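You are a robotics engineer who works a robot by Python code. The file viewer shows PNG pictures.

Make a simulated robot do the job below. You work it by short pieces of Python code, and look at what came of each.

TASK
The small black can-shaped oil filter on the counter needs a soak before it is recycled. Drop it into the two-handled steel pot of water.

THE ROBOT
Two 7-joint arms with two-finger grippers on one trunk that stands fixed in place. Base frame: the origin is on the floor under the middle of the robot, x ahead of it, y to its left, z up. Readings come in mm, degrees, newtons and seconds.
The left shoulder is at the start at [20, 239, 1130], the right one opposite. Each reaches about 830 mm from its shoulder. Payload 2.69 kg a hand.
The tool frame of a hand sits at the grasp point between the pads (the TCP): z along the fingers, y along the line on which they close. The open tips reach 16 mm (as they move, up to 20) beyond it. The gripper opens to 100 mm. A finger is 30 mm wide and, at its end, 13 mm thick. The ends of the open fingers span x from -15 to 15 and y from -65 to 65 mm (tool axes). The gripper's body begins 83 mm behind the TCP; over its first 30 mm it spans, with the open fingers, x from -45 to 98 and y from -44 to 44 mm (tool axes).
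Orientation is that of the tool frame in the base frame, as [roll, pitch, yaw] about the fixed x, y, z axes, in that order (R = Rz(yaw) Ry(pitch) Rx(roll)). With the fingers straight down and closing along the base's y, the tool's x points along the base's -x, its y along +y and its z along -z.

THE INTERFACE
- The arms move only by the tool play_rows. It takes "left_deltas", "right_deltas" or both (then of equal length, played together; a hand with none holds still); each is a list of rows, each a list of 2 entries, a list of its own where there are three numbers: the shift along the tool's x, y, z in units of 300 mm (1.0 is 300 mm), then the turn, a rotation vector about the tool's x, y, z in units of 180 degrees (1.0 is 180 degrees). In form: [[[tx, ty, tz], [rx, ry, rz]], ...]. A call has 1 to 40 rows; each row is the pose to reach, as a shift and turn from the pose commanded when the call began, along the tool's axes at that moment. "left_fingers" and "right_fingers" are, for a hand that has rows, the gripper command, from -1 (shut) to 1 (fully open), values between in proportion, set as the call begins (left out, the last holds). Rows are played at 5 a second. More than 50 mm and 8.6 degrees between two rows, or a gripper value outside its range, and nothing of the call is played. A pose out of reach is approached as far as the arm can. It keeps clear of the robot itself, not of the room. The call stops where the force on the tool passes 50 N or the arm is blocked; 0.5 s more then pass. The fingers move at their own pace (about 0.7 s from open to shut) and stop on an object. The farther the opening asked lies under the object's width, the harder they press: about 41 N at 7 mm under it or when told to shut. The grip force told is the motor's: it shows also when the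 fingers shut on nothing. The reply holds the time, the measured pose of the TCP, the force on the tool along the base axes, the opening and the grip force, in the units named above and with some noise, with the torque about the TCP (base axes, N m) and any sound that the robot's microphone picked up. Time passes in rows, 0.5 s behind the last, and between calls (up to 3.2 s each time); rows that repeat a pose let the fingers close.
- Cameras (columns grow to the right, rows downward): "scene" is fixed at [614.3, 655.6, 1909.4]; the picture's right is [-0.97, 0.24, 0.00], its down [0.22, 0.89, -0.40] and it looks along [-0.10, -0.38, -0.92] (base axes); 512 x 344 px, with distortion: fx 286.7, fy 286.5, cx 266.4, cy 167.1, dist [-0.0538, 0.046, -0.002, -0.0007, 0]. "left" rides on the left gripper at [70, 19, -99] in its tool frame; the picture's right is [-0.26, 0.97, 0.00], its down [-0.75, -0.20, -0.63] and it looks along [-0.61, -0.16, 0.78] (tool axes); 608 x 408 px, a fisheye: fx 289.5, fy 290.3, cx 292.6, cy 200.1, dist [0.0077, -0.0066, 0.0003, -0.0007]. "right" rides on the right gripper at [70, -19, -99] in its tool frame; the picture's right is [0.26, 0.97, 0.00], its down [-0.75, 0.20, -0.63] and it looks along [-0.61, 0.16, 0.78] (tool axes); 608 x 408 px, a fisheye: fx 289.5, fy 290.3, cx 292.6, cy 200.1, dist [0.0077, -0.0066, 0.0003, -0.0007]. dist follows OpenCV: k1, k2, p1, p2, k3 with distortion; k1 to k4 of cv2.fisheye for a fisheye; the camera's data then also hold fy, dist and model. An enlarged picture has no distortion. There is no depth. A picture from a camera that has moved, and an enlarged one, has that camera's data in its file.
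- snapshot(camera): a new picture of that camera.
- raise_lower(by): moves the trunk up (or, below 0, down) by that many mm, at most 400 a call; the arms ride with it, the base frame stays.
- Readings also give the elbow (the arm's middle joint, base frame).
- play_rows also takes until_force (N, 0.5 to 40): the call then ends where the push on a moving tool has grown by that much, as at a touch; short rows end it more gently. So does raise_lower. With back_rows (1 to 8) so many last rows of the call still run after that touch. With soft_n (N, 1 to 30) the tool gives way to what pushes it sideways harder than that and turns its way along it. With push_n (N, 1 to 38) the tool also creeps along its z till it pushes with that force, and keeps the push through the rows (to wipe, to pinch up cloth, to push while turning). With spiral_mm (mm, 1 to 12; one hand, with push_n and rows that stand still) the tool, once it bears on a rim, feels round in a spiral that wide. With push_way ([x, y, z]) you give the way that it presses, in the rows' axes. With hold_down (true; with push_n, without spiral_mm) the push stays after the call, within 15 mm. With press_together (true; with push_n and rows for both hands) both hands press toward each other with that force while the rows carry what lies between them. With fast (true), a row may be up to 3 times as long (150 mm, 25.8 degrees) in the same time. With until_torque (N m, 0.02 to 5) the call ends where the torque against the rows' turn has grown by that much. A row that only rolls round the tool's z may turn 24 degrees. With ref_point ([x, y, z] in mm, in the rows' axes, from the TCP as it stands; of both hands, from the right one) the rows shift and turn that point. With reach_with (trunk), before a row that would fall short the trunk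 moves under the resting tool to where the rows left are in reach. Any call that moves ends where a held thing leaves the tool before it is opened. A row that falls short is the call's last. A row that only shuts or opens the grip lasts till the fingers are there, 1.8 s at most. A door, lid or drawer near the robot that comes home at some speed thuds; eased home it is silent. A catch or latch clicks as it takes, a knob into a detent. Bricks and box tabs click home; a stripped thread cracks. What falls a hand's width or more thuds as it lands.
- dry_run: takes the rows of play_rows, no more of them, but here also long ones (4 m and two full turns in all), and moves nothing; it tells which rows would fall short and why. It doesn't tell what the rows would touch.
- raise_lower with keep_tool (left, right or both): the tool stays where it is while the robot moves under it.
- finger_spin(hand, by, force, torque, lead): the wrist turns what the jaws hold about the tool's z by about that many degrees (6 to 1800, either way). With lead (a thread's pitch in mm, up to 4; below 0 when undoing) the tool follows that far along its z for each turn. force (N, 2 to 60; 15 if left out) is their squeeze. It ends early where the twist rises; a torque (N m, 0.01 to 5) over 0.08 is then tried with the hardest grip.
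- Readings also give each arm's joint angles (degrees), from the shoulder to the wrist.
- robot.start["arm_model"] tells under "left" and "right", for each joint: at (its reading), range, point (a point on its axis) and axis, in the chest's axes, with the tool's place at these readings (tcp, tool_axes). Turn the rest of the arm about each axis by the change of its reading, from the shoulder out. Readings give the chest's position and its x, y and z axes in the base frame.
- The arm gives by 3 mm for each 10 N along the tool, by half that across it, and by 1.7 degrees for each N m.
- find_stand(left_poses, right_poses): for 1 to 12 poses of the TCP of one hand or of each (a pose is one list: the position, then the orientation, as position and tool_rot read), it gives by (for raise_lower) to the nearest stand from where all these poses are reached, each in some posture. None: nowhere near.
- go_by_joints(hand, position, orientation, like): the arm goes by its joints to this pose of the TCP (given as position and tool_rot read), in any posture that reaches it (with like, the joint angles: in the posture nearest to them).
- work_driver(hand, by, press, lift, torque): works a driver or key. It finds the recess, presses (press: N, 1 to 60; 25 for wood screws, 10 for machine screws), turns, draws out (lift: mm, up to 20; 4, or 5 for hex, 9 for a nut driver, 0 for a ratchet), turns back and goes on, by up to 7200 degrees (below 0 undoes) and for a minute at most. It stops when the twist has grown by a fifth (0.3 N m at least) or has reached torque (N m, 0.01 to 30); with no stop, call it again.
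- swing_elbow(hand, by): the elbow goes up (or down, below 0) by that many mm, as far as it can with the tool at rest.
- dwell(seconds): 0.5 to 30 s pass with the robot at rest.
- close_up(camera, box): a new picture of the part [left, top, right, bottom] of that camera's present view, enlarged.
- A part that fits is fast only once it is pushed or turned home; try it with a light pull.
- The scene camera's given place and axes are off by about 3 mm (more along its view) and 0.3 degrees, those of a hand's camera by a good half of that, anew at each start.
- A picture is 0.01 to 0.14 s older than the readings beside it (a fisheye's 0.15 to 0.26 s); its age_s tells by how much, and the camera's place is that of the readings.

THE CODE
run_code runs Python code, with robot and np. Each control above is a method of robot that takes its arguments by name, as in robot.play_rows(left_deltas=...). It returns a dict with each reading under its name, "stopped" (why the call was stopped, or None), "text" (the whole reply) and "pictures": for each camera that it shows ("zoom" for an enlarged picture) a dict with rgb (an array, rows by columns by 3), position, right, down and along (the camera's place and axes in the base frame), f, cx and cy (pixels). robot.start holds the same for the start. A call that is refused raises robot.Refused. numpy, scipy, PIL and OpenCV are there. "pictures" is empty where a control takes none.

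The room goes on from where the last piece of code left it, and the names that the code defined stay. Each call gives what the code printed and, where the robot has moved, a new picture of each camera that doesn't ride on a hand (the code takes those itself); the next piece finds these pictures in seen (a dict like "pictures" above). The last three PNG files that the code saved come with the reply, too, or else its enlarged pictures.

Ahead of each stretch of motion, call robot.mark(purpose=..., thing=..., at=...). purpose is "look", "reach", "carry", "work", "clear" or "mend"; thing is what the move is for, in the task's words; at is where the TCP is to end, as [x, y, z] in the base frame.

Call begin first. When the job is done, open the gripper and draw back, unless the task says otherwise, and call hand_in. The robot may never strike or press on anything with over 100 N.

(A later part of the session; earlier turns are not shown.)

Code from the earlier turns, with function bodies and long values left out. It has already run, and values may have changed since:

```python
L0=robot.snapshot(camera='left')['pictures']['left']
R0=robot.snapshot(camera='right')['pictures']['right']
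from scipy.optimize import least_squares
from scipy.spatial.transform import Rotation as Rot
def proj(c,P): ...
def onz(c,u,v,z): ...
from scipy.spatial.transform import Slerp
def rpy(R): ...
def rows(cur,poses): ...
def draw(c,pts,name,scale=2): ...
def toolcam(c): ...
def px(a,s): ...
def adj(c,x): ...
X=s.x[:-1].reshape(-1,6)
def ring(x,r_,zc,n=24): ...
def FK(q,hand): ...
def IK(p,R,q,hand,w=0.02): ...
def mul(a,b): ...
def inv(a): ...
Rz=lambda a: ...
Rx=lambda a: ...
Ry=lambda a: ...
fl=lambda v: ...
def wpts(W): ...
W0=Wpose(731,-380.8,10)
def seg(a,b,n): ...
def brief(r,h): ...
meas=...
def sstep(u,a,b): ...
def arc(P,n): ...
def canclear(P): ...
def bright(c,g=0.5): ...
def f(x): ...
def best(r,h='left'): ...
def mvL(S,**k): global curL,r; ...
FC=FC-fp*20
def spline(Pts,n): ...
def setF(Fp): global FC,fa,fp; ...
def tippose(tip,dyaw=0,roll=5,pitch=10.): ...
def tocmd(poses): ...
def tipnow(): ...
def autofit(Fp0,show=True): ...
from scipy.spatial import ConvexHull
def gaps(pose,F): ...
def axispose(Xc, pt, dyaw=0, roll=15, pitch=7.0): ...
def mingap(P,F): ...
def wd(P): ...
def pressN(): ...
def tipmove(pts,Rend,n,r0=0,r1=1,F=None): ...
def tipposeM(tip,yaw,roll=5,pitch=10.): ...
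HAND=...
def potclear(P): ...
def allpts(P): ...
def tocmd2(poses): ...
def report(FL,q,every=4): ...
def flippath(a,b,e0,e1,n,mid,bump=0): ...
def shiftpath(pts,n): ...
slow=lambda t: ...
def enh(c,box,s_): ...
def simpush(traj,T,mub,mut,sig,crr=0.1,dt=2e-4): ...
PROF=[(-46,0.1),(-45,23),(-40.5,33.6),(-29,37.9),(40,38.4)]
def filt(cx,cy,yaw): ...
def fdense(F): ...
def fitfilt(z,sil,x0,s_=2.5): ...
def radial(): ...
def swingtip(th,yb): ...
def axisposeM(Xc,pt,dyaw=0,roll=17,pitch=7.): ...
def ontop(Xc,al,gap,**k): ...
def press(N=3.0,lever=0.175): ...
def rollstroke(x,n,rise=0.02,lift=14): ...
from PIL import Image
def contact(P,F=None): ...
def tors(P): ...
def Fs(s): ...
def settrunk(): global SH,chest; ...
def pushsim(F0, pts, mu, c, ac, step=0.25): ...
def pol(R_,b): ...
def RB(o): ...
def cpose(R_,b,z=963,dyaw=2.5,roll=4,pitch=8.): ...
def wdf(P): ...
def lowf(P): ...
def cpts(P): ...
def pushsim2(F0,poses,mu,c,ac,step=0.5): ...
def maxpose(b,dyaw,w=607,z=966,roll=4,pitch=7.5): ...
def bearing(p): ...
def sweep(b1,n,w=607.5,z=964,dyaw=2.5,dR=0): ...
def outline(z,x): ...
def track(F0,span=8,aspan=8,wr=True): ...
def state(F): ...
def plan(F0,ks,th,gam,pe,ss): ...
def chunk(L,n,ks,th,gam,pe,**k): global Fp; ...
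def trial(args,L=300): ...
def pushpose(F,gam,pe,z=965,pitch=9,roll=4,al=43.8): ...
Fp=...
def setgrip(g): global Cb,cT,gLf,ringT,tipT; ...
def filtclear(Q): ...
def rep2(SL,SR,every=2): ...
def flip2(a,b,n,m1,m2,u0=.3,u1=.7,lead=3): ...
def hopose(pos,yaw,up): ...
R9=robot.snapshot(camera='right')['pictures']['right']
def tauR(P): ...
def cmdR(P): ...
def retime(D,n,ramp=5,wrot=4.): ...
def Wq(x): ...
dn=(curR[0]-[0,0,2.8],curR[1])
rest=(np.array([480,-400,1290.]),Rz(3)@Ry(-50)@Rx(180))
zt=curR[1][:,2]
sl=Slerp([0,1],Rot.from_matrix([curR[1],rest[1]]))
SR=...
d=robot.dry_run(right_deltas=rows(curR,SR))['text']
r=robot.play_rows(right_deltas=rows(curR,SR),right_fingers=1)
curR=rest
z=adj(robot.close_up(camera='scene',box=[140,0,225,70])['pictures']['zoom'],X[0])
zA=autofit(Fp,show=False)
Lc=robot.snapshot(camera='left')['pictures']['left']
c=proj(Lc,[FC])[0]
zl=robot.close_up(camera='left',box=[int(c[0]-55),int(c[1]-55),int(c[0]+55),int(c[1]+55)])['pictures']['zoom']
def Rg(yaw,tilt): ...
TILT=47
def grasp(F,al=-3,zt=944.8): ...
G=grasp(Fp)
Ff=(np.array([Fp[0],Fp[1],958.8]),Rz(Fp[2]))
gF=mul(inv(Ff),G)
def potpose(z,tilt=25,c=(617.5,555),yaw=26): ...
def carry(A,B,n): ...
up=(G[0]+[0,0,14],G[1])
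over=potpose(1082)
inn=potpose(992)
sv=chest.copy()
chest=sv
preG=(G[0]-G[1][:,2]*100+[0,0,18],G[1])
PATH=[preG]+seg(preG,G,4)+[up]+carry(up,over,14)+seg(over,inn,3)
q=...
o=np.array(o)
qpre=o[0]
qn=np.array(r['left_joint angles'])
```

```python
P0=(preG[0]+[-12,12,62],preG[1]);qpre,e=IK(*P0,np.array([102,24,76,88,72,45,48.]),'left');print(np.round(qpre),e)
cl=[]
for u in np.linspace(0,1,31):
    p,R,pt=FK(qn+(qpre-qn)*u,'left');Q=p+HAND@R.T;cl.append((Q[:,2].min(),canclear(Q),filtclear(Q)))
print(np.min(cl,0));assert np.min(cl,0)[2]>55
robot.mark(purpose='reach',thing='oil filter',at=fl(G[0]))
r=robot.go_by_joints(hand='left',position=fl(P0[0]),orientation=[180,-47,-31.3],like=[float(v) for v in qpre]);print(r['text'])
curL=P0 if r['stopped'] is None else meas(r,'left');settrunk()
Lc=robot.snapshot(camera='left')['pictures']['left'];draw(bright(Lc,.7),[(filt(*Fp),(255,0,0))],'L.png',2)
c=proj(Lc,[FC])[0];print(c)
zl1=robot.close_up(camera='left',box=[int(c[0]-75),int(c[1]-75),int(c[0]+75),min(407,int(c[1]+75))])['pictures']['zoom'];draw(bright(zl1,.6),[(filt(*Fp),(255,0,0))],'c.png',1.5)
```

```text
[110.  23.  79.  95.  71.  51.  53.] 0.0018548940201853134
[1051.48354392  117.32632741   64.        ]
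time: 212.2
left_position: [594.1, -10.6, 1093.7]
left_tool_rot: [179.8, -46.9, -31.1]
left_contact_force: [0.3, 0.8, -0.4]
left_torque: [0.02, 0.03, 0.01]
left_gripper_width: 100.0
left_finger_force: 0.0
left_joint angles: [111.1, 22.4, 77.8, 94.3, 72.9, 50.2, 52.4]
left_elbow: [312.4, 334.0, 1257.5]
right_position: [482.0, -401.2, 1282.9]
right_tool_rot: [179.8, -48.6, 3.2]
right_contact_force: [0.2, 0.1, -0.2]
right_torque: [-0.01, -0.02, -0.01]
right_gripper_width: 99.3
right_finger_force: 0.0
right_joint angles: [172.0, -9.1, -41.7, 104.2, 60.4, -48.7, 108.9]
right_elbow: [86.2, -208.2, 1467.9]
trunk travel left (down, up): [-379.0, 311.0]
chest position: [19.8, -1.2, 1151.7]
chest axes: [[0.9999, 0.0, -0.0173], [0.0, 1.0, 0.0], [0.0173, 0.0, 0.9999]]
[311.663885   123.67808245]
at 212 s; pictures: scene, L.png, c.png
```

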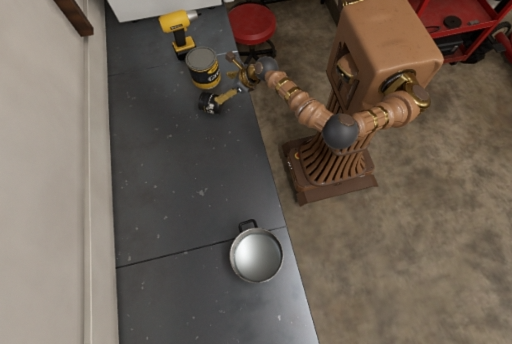

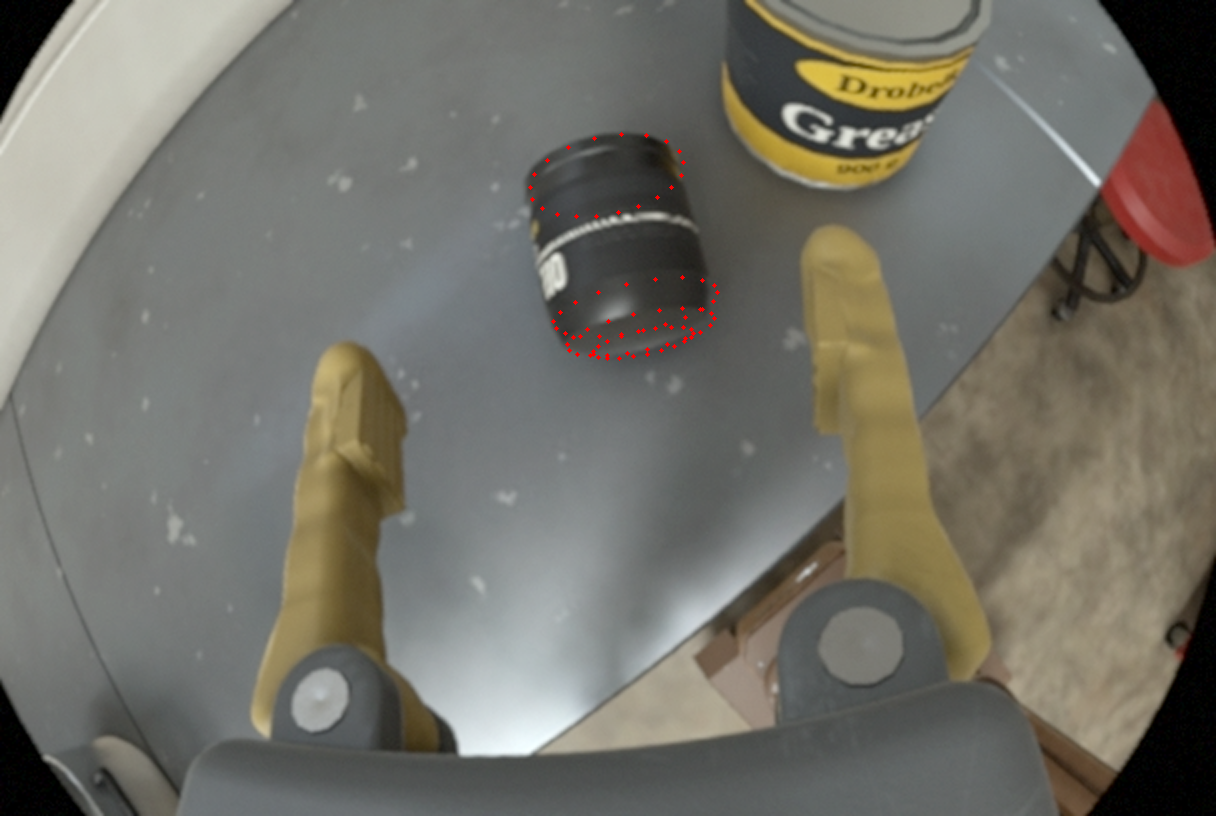

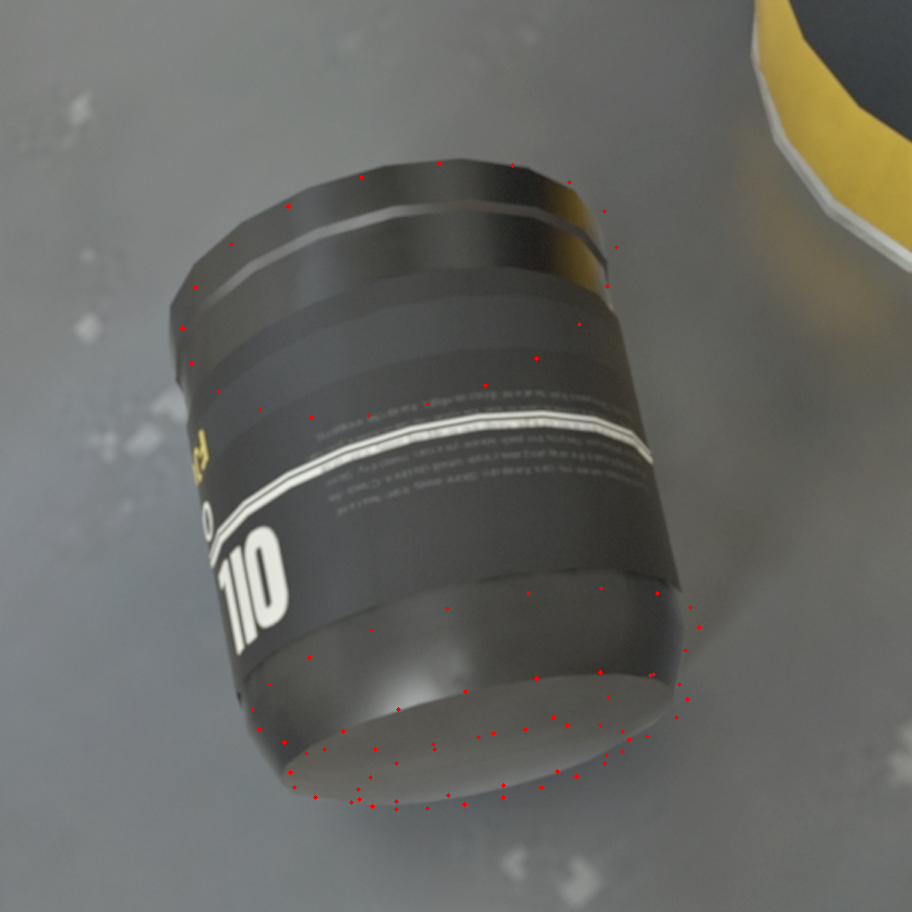

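```python
def toolof(zc):
    tc=toolcam(zc);Rc=np.c_[zc['right'],zc['down'],zc['along']]@np.c_[tc['right'],tc['down'],tc['along']].T
    return zc['position']-Rc@tc['position'],Rc
def fit4(z,sil,x0,s_=1.5,wz=0.):
    uv=np.array([px(a,s_) for a in sil]);P=np.vstack([ring(x,r_,0,72) for x,r_ in PROF[1:]])
    def f(x):
        Q=proj(z,np.array([x[0],x[1],x[3]])+P@Rz(x[2]).T);E=ConvexHull(Q).equations
        return np.r_[(uv@E[:,:2].T+E[:,2]).max(1),wz*(x[3]-959)]
    s=least_squares(f,np.r_[x0,959],diff_step=1e-5);return s.x,np.round(s.fun,1)
sil=[(170,308),(191,264),(240,222),(308,187),(385,165),(462,158),(530,167),(578,192),(600,235),(607,270),(650,458),(680,585),(683,635),(672,708),(622,747),(550,777),(470,796),(390,804),(330,803),(291,794),(275,777),(247,732),(237,695),(210,560),(177,380)]
for wz in (0,100): print(*fit4(zl1,sil,Fp,wz=wz))
print(toolof(zl1)[0],rpy(toolof(zl1)[1]),best(r)[0],rpy(best(r)[1]))
zp=robot.close_up(camera='left',box=[130,90,470,300])['pictures']['zoom']
Tp=toolof(zp);hp=np.array([[x,y,-18.5] for x in (-10,0,10) for y in (-43.5,43.5)]+[[0,0,0]])
draw(bright(zp,.7),[(Tp[0]+hp@Tp[1].T,(255,0,0))],'c.png',2)
```

```text
[659.8805361  -55.08407064 -30.89133086 960.53872532] [-0.3  1.2  0.1 -0.4 -0.7 -0.3  0.7  1.1 -0.6 -1.2 -0.6  0.5 -1.2  1.4
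  2.7 -1.  -2.3 -2.3  1.7  1.3  0.3  0.4 -1.  -0.1 -1.   0. ]
[660.50599835 -55.37643507 -30.99087449 959.00243229] [ 1.   2.6  1.5  1.   0.7  1.2  2.2  2.4  0.  -0.5  0.4  1.6  0.1  2.8
  4.   0.2 -1.  -1.   3.   2.7  1.3  1.5 -0.2  0.8  0.1  0.2]
[ 593.57935053   -8.88002617 1093.04734663] [179.66771792 -46.81984498 -31.05384529] [ 594.14833578  -10.67270521 1093.81233362] [179.76586081 -46.86808179 -31.1268476 ]
at 212 s; pictures: c.png
```

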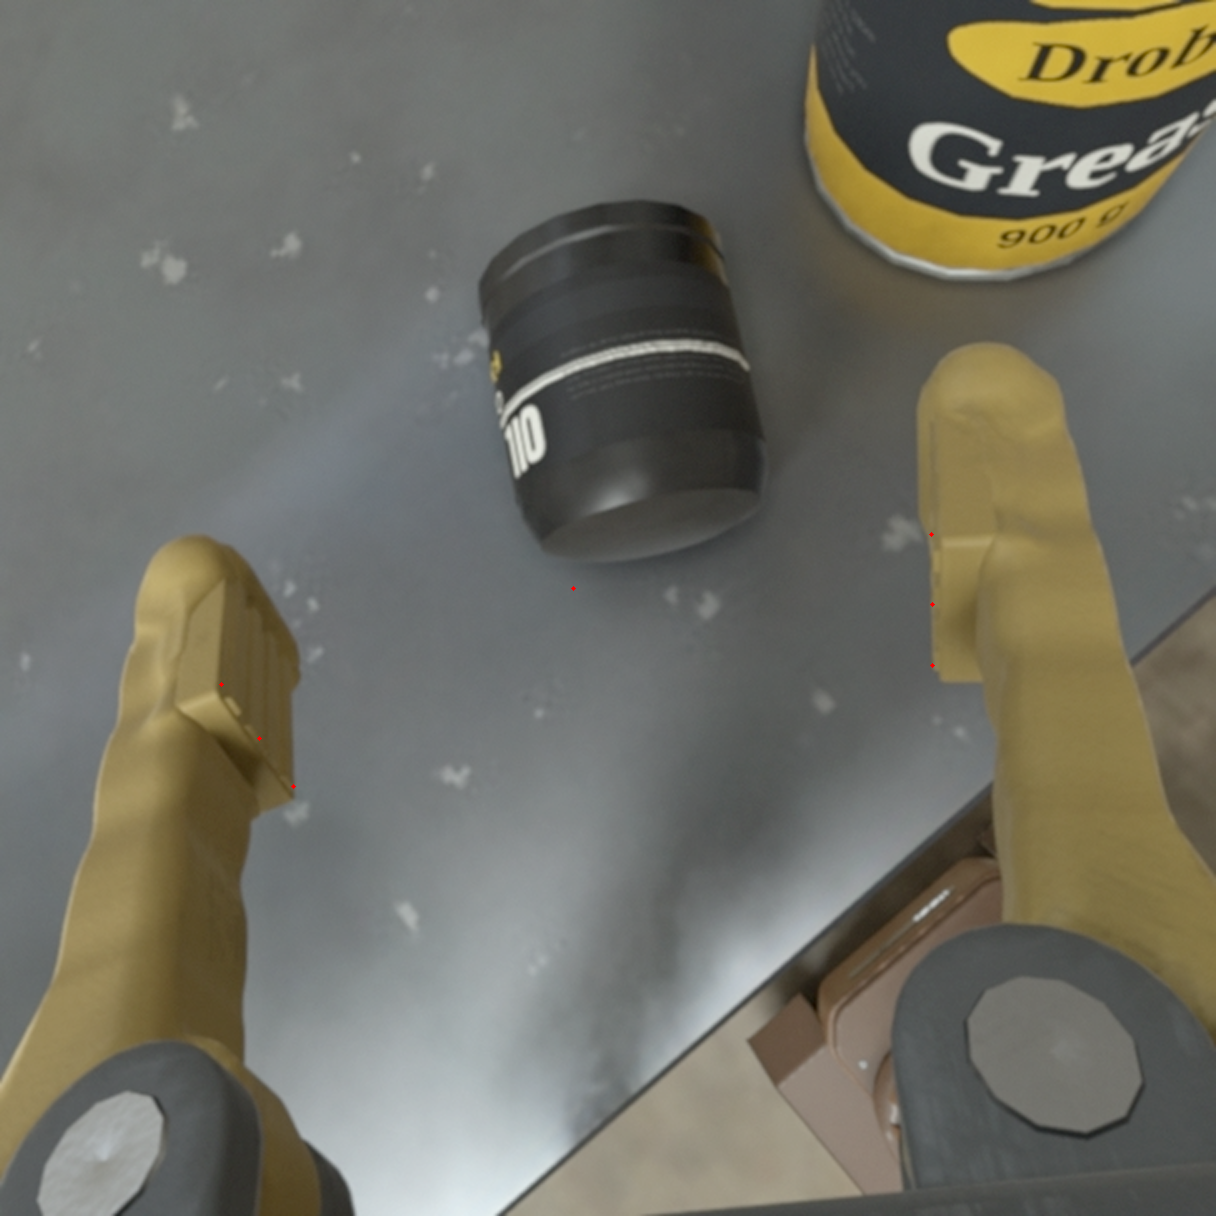

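```python
Fp=np.array([659.8,-56.9,-31.1]);setF(Fp);G=grasp(Fp,zt=945.5)
off=curL[0]-best(r)[0];print(off)
N1=(G[0]-G[1][:,2]*38+off,G[1])
S=[(p,G[1]) for u,p in arc([curL[0],curL[0]+[6,-6,-45],N1[0]-G[1][:,2]*45,N1[0]],9)]
d=robot.dry_run(left_deltas=rows(curL,S+[(G[0]+off,G[1])]))['text'];print(d);assert d.startswith('every')
robot.mark(purpose='reach',thing='oil filter',at=fl(G[0]))
mvL(S);print(best(r)[0]-(N1[0]-off),rpy(best(r)[1]))
zl2=robot.close_up(camera='left',box=[130,70,470,330])['pictures']['zoom']
def atbest(zc):
    Tp=toolof(zc);b=best(r);M=b[1]@Tp[1].T;o=dict(zc);o['position']=b[0]+M@(zc['position']-Tp[0])
    for k in ('right','down','along'): o[k]=M@np.array(zc[k])
    return o
zl2=atbest(zl2);draw(bright(zl2,.6),[(filt(*Fp),(255,0,0))],'c.png',2)
```

```text
[-2.11085943 -0.81491741 -0.81249761]
every row is in reach
left stopped: None [642.8, -49.3, 969.3] [179.7, -46.9, -31.1] F [-0.1, -1.0, -0.2] T [0.02, -0.02, 0.01] w 100.0 0.0 q [97.6, 11.4, 72.2, 77.4, 62.8, 39.6, 54.1]
[-1.18619613 -2.05262151 -1.277597  ] [179.61180695 -46.90079129 -31.0627937 ]
at 214 s; pictures: scene, c.png
```

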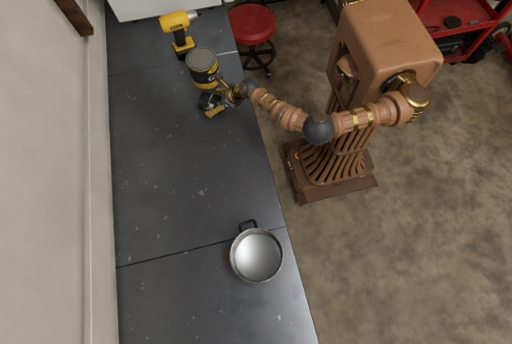

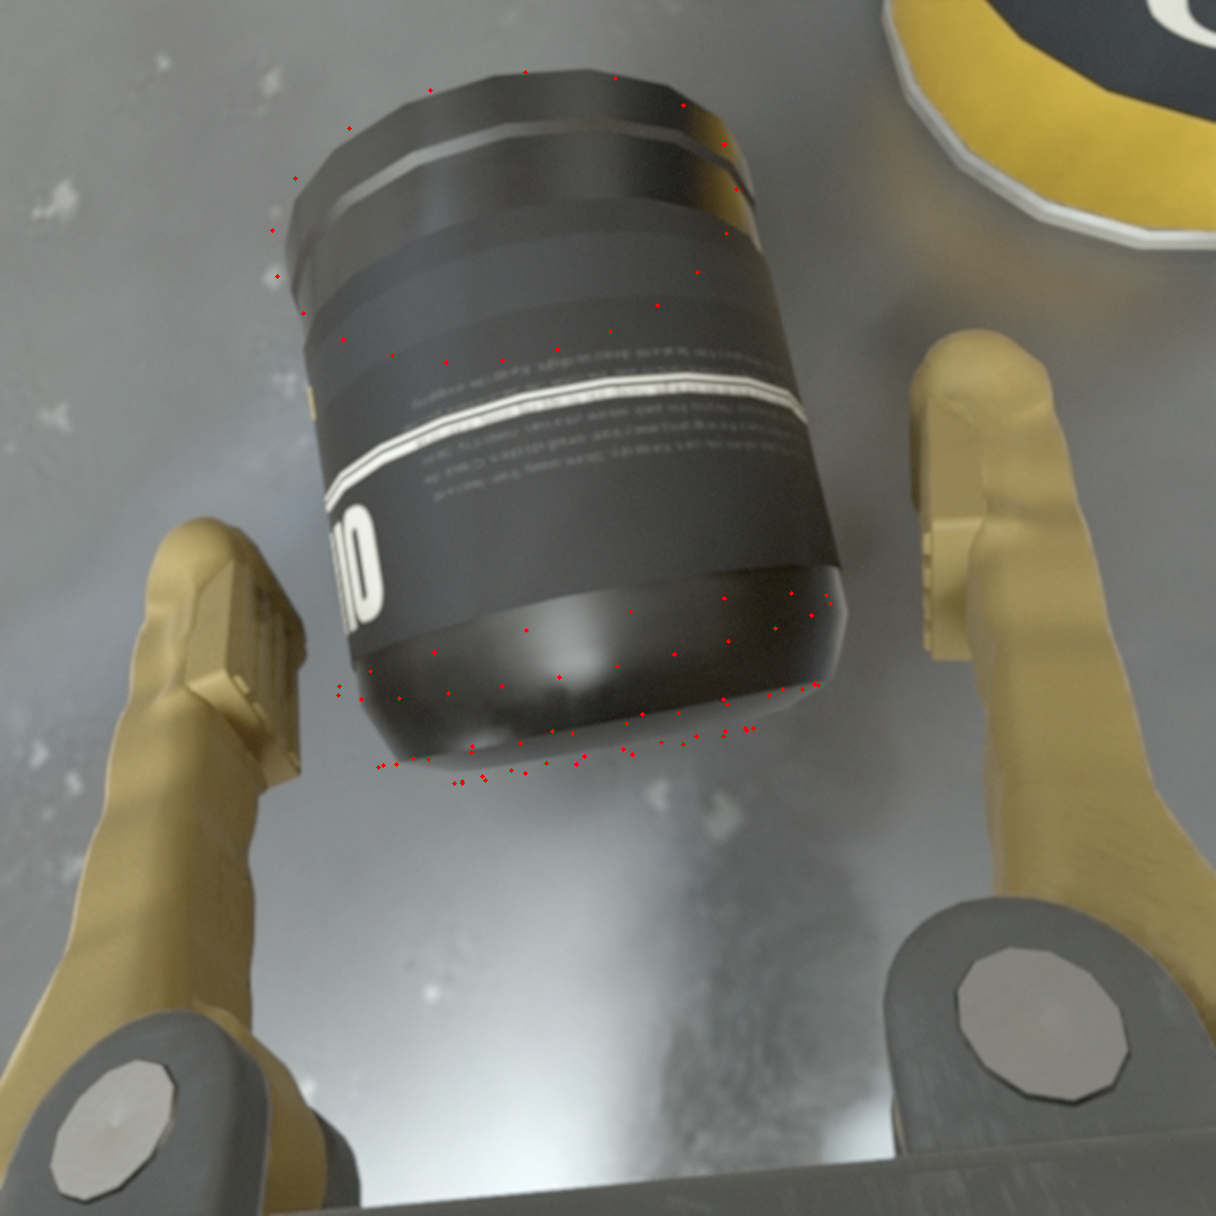

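```python
sil=[(286,250),(293,205),(332,150),(405,106),(495,76),(588,69),(668,86),(722,120),(746,165),(755,200),(807,418),(840,570),(848,610),(835,678),(790,703),(700,728),(560,758),(470,771),(400,762),(365,712),(350,660),(326,505),(304,352),(292,295)]
x4,res=fit4(zl2,sil,Fp,s_=2);print(x4,res)
b=best(r);Cc=np.array([x4[0],x4[1],x4[3]]);print('centre in tool',(Cc-b[0])@b[1])
# facet phase from the base rim's corners
Rf=Rz(x4[2]);ang=[]
for uv in [(293,205),(332,150),(405,106),(495,76),(588,69),(668,86),(722,120)]:
    ts=np.arange(-90,90,.5);Q=proj(zl2,Cc+np.c_[np.full(len(ts),40),38.4*np.sin(np.radians(ts)),38.4*np.cos(np.radians(ts))]@Rf.T);ang.append(ts[np.linalg.norm(Q-px(uv,2),axis=1).argmin()])
print(ang)
```

```text
[659.24272425 -59.30252411 -30.73413478 958.07051712] [ 0.4  0.8  1.  -1.2 -0.9 -0.5 -0.5  0.2  0.2  0.5  0.7 -0.8  2.3  1.8
 -0.4 -2.5 -1.1 -1.8  1.3  2.   0.2  0.1 -0.9  0.6 -0. ]
centre in tool [ 3.78172    -0.16032391 21.70278756]
[np.float64(46.5), np.float64(28.0), np.float64(9.0), np.float64(-9.0), np.float64(-27.0), np.float64(-45.5), np.float64(-64.0)]
at 214 s; pictures: none, as the robot has not moved
```

```python
G2=(curL[0]+curL[1]@np.array([1.6,-0.3,38.6]),curL[1]);Rk=curL[1]
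ok=mvL(seg(curL,G2,8),until_force=4);curL=(curL[0],Rk)
zl3=atbest(robot.close_up(camera='left',box=[130,70,470,400])['pictures']['zoom'])
Fm=lambda x:np.array([x[0],x[1],x[3]])+np.vstack([ring(a,r_,0,20) for a,r_ in PROF[1:]])@Rz(x[2]).T
draw(bright(zl3,.6),[(Fm(x4),(255,0,0))],'c.png',2)
b=best(r);print(ok,b[0],(Cc-b[0])@b[1])
zA=autofit(Fp,show=False);draw(bright(zA,.7),[(filt(*Fp),(255,0,0))],'zN.png',2.5)
```

```text
left stopped: None [667.4, -62.8, 945.0] [179.7, -46.9, -31.1] F [0.4, -0.8, -0.1] T [0.01, -0.02, -0.02] w 100.0 0.1 q [94.0, 6.1, 71.5, 66.4, 66.3, 36.1, 48.0]
True [667.95033128 -63.19068246 945.53893955] [  2.66749321   1.25266275 -15.46919352]
at 217 s; pictures: scene, c.png, zN.png
```

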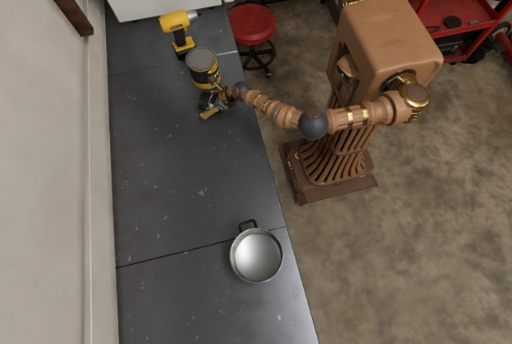

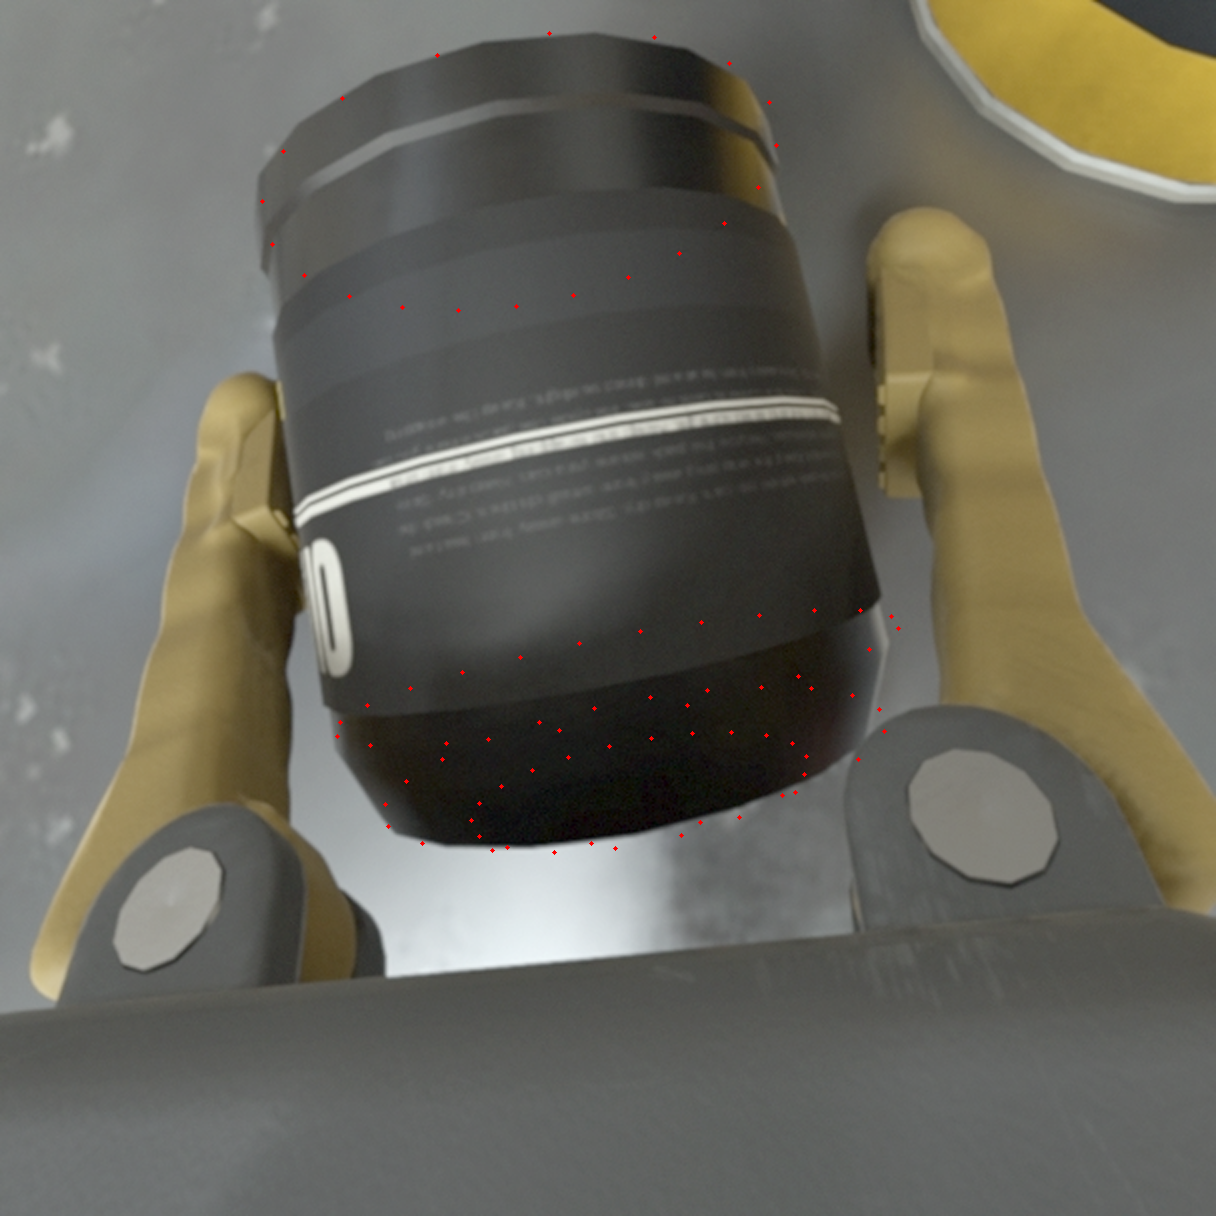

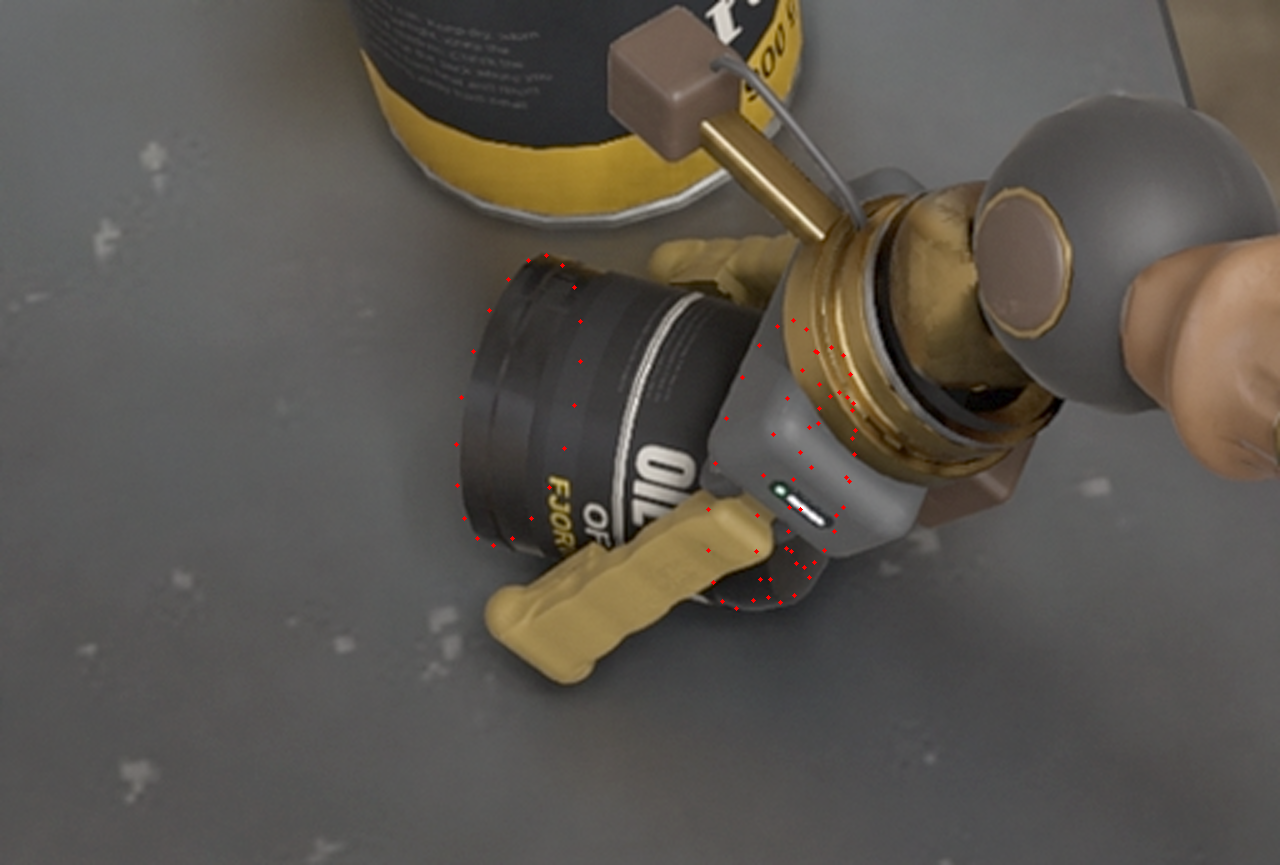

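```python
r=robot.play_rows(left_deltas=rows(curL,[curL]),left_fingers=0.52);brief(r,'left');print(r['text'][-200:])
zl4=atbest(robot.close_up(camera='left',box=[130,70,470,400])['pictures']['zoom'])
draw(bright(zl4,.6),[(Fm(x4),(255,0,0))],'c.png',2)
```

```text
left stopped: None [667.7, -63.2, 944.6] [-179.9, -46.8, -31.6] F [0.28, 0.06, 0.42] T [-0.01, -0.08, 0.01] w 83.7 39.8 q [94.0, 5.9, 71.4, 66.1, 66.3, 36.2, 47.8]
 the tool's z of: [210.0, -160.0]
trunk travel left (down, up): [-379.0, 311.0]
chest position: [20.0, -1.1, 1151.7]
chest axes: [[0.9998, 0.0, -0.0174], [0.0, 1.0, -0.0001], [0.0174, 0.0001, 0.9998]]
at 218 s; pictures: scene, c.png
```

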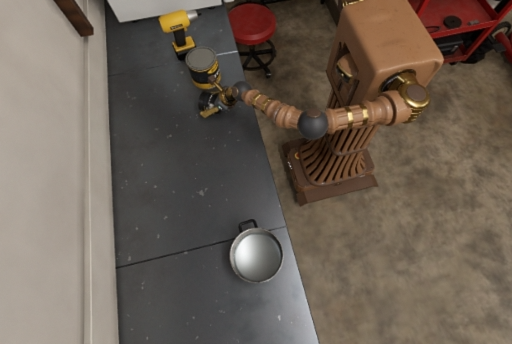

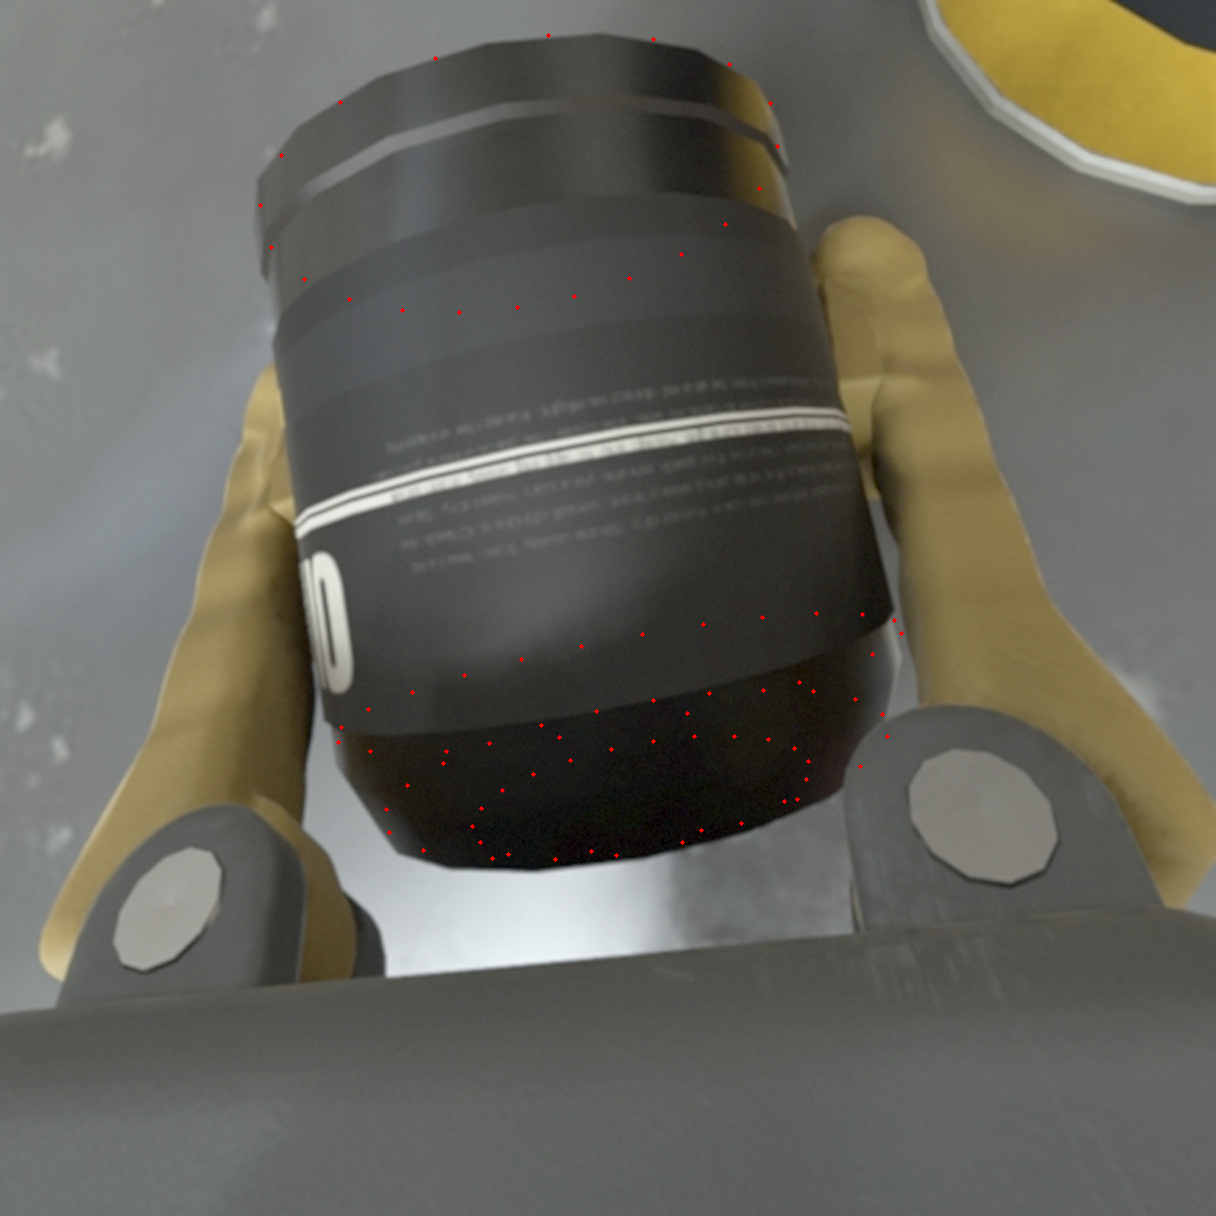

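```python
upP=(curL[0]+[0,0,8],curL[1])
robot.mark(purpose='carry',thing='oil filter',at=fl(inn[0]))
ok=mvL(seg(curL,upP,4)+[upP]*3)
zl5=atbest(robot.close_up(camera='left',box=[130,70,470,400])['pictures']['zoom'])
import cv2
def shiftof(a,b,box=(190,150,400,330)):
    A=cv2.cvtColor(a['rgb'].astype(np.uint8),cv2.COLOR_RGB2GRAY);B=cv2.cvtColor(b['rgb'].astype(np.uint8),cv2.COLOR_RGB2GRAY)
    m=cv2.matchTemplate(B,A[box[1]:box[3],box[0]:box[2]],cv2.TM_CCOEFF_NORMED);_,v,_,l=cv2.minMaxLoc(m);return l[0]-box[0],l[1]-box[1],round(v,2)
print(shiftof(zl4,zl5))
draw(bright(zl5,.6),[],'c.png',2)
zA=autofit(Fp,show=False);draw(bright(zA,.7),[(filt(*Fp),(255,0,0))],'zN.png',2.5)
```

```text
left stopped: None [667.5, -62.8, 952.4] [180.0, -46.8, -31.5] F [-0.31, 0.05, -3.18] T [-0.02, -0.05, 0.01] w 83.7 39.8 q [94.9, 6.3, 71.8, 66.9, 67.1, 36.7, 47.5]
(0, 0, 1.0)
at 219 s; pictures: scene, c.png, zN.png
```

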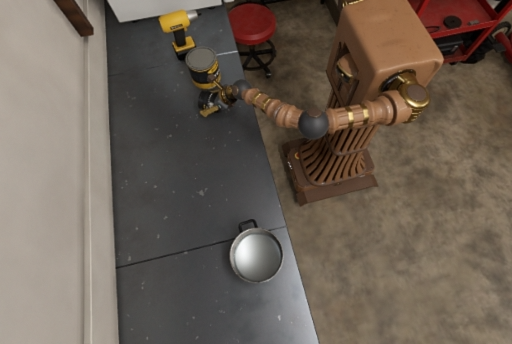

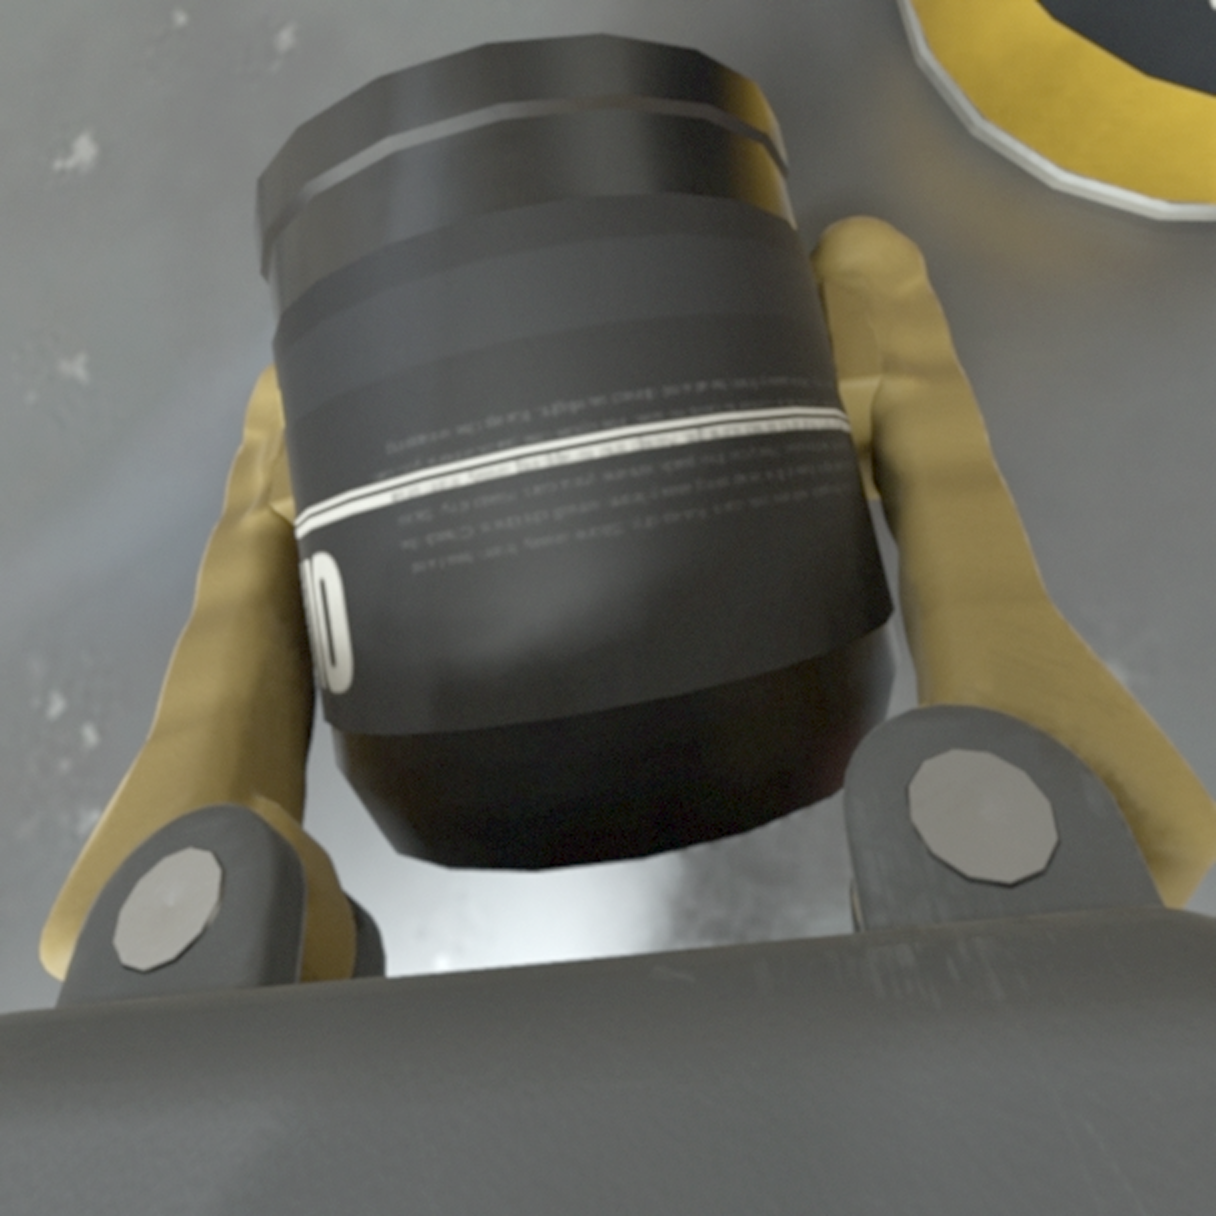

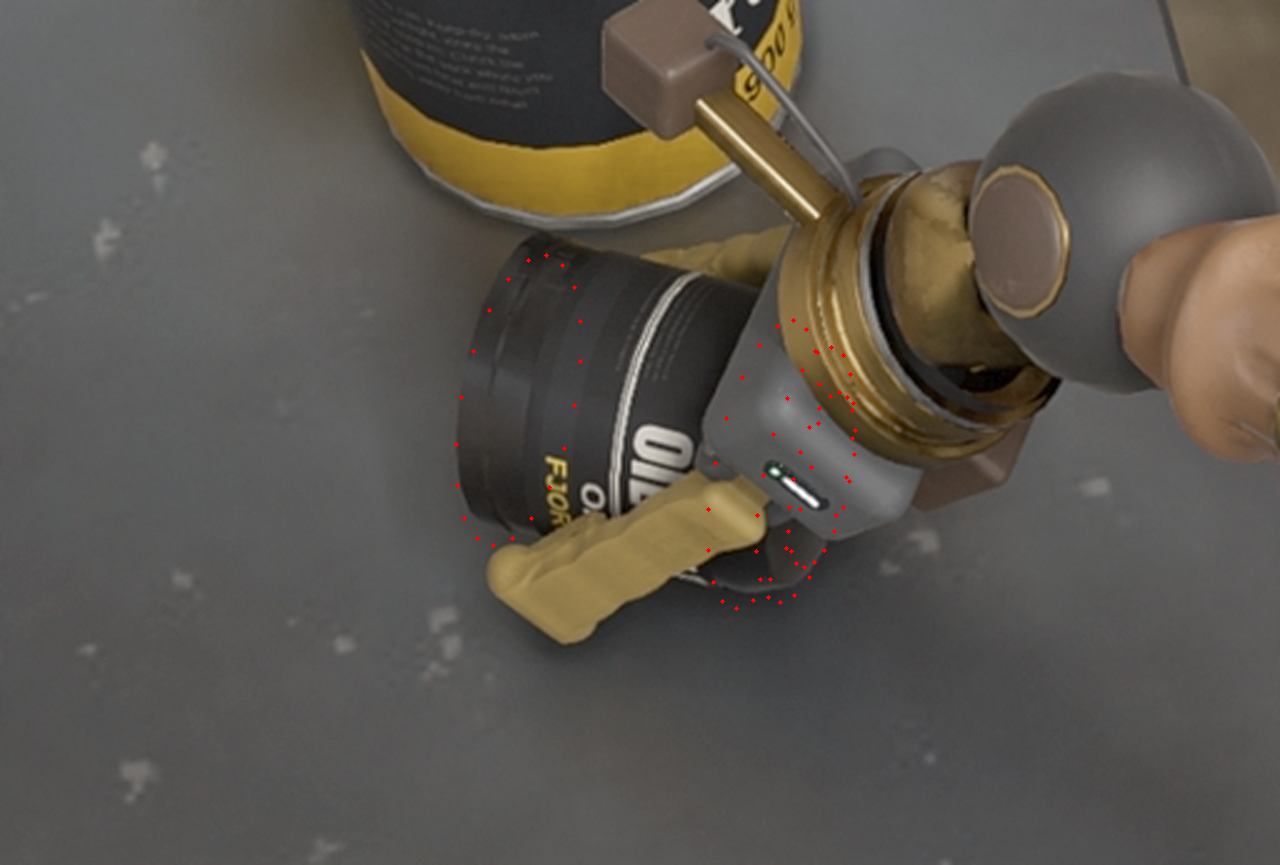

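```python
zP=adj(robot.close_up(camera='scene',box=[205,205,310,305])['pictures']['zoom'],X[0])
def hc(c,r_,z,n=40): t=np.linspace(0,2*np.pi,n,endpoint=False);return np.c_[c[0]+r_*np.cos(t),c[1]+r_*np.sin(t),np.full(n,z)]
draw(zP,[(hc((617.5,555),80,1007),(255,0,0))],'zs.png',2.5)
Image.fromarray(np.rot90(R9['rgb'][0:150,80:200].astype(np.uint8),1).copy()).resize((1050,840),Image.BICUBIC).save('a.png')
Image.fromarray(np.hstack([L0['rgb'],R0['rgb']]).astype(np.uint8)).save('b.png')
print(onz(R9,(141,102),921) if onz.__code__.co_argcount==3 else onz(R9,141,102,921))
```

```text
[ 999.19322889 1140.09524762  921.        ]
at 219 s; pictures: zs.png, a.png, b.png
```

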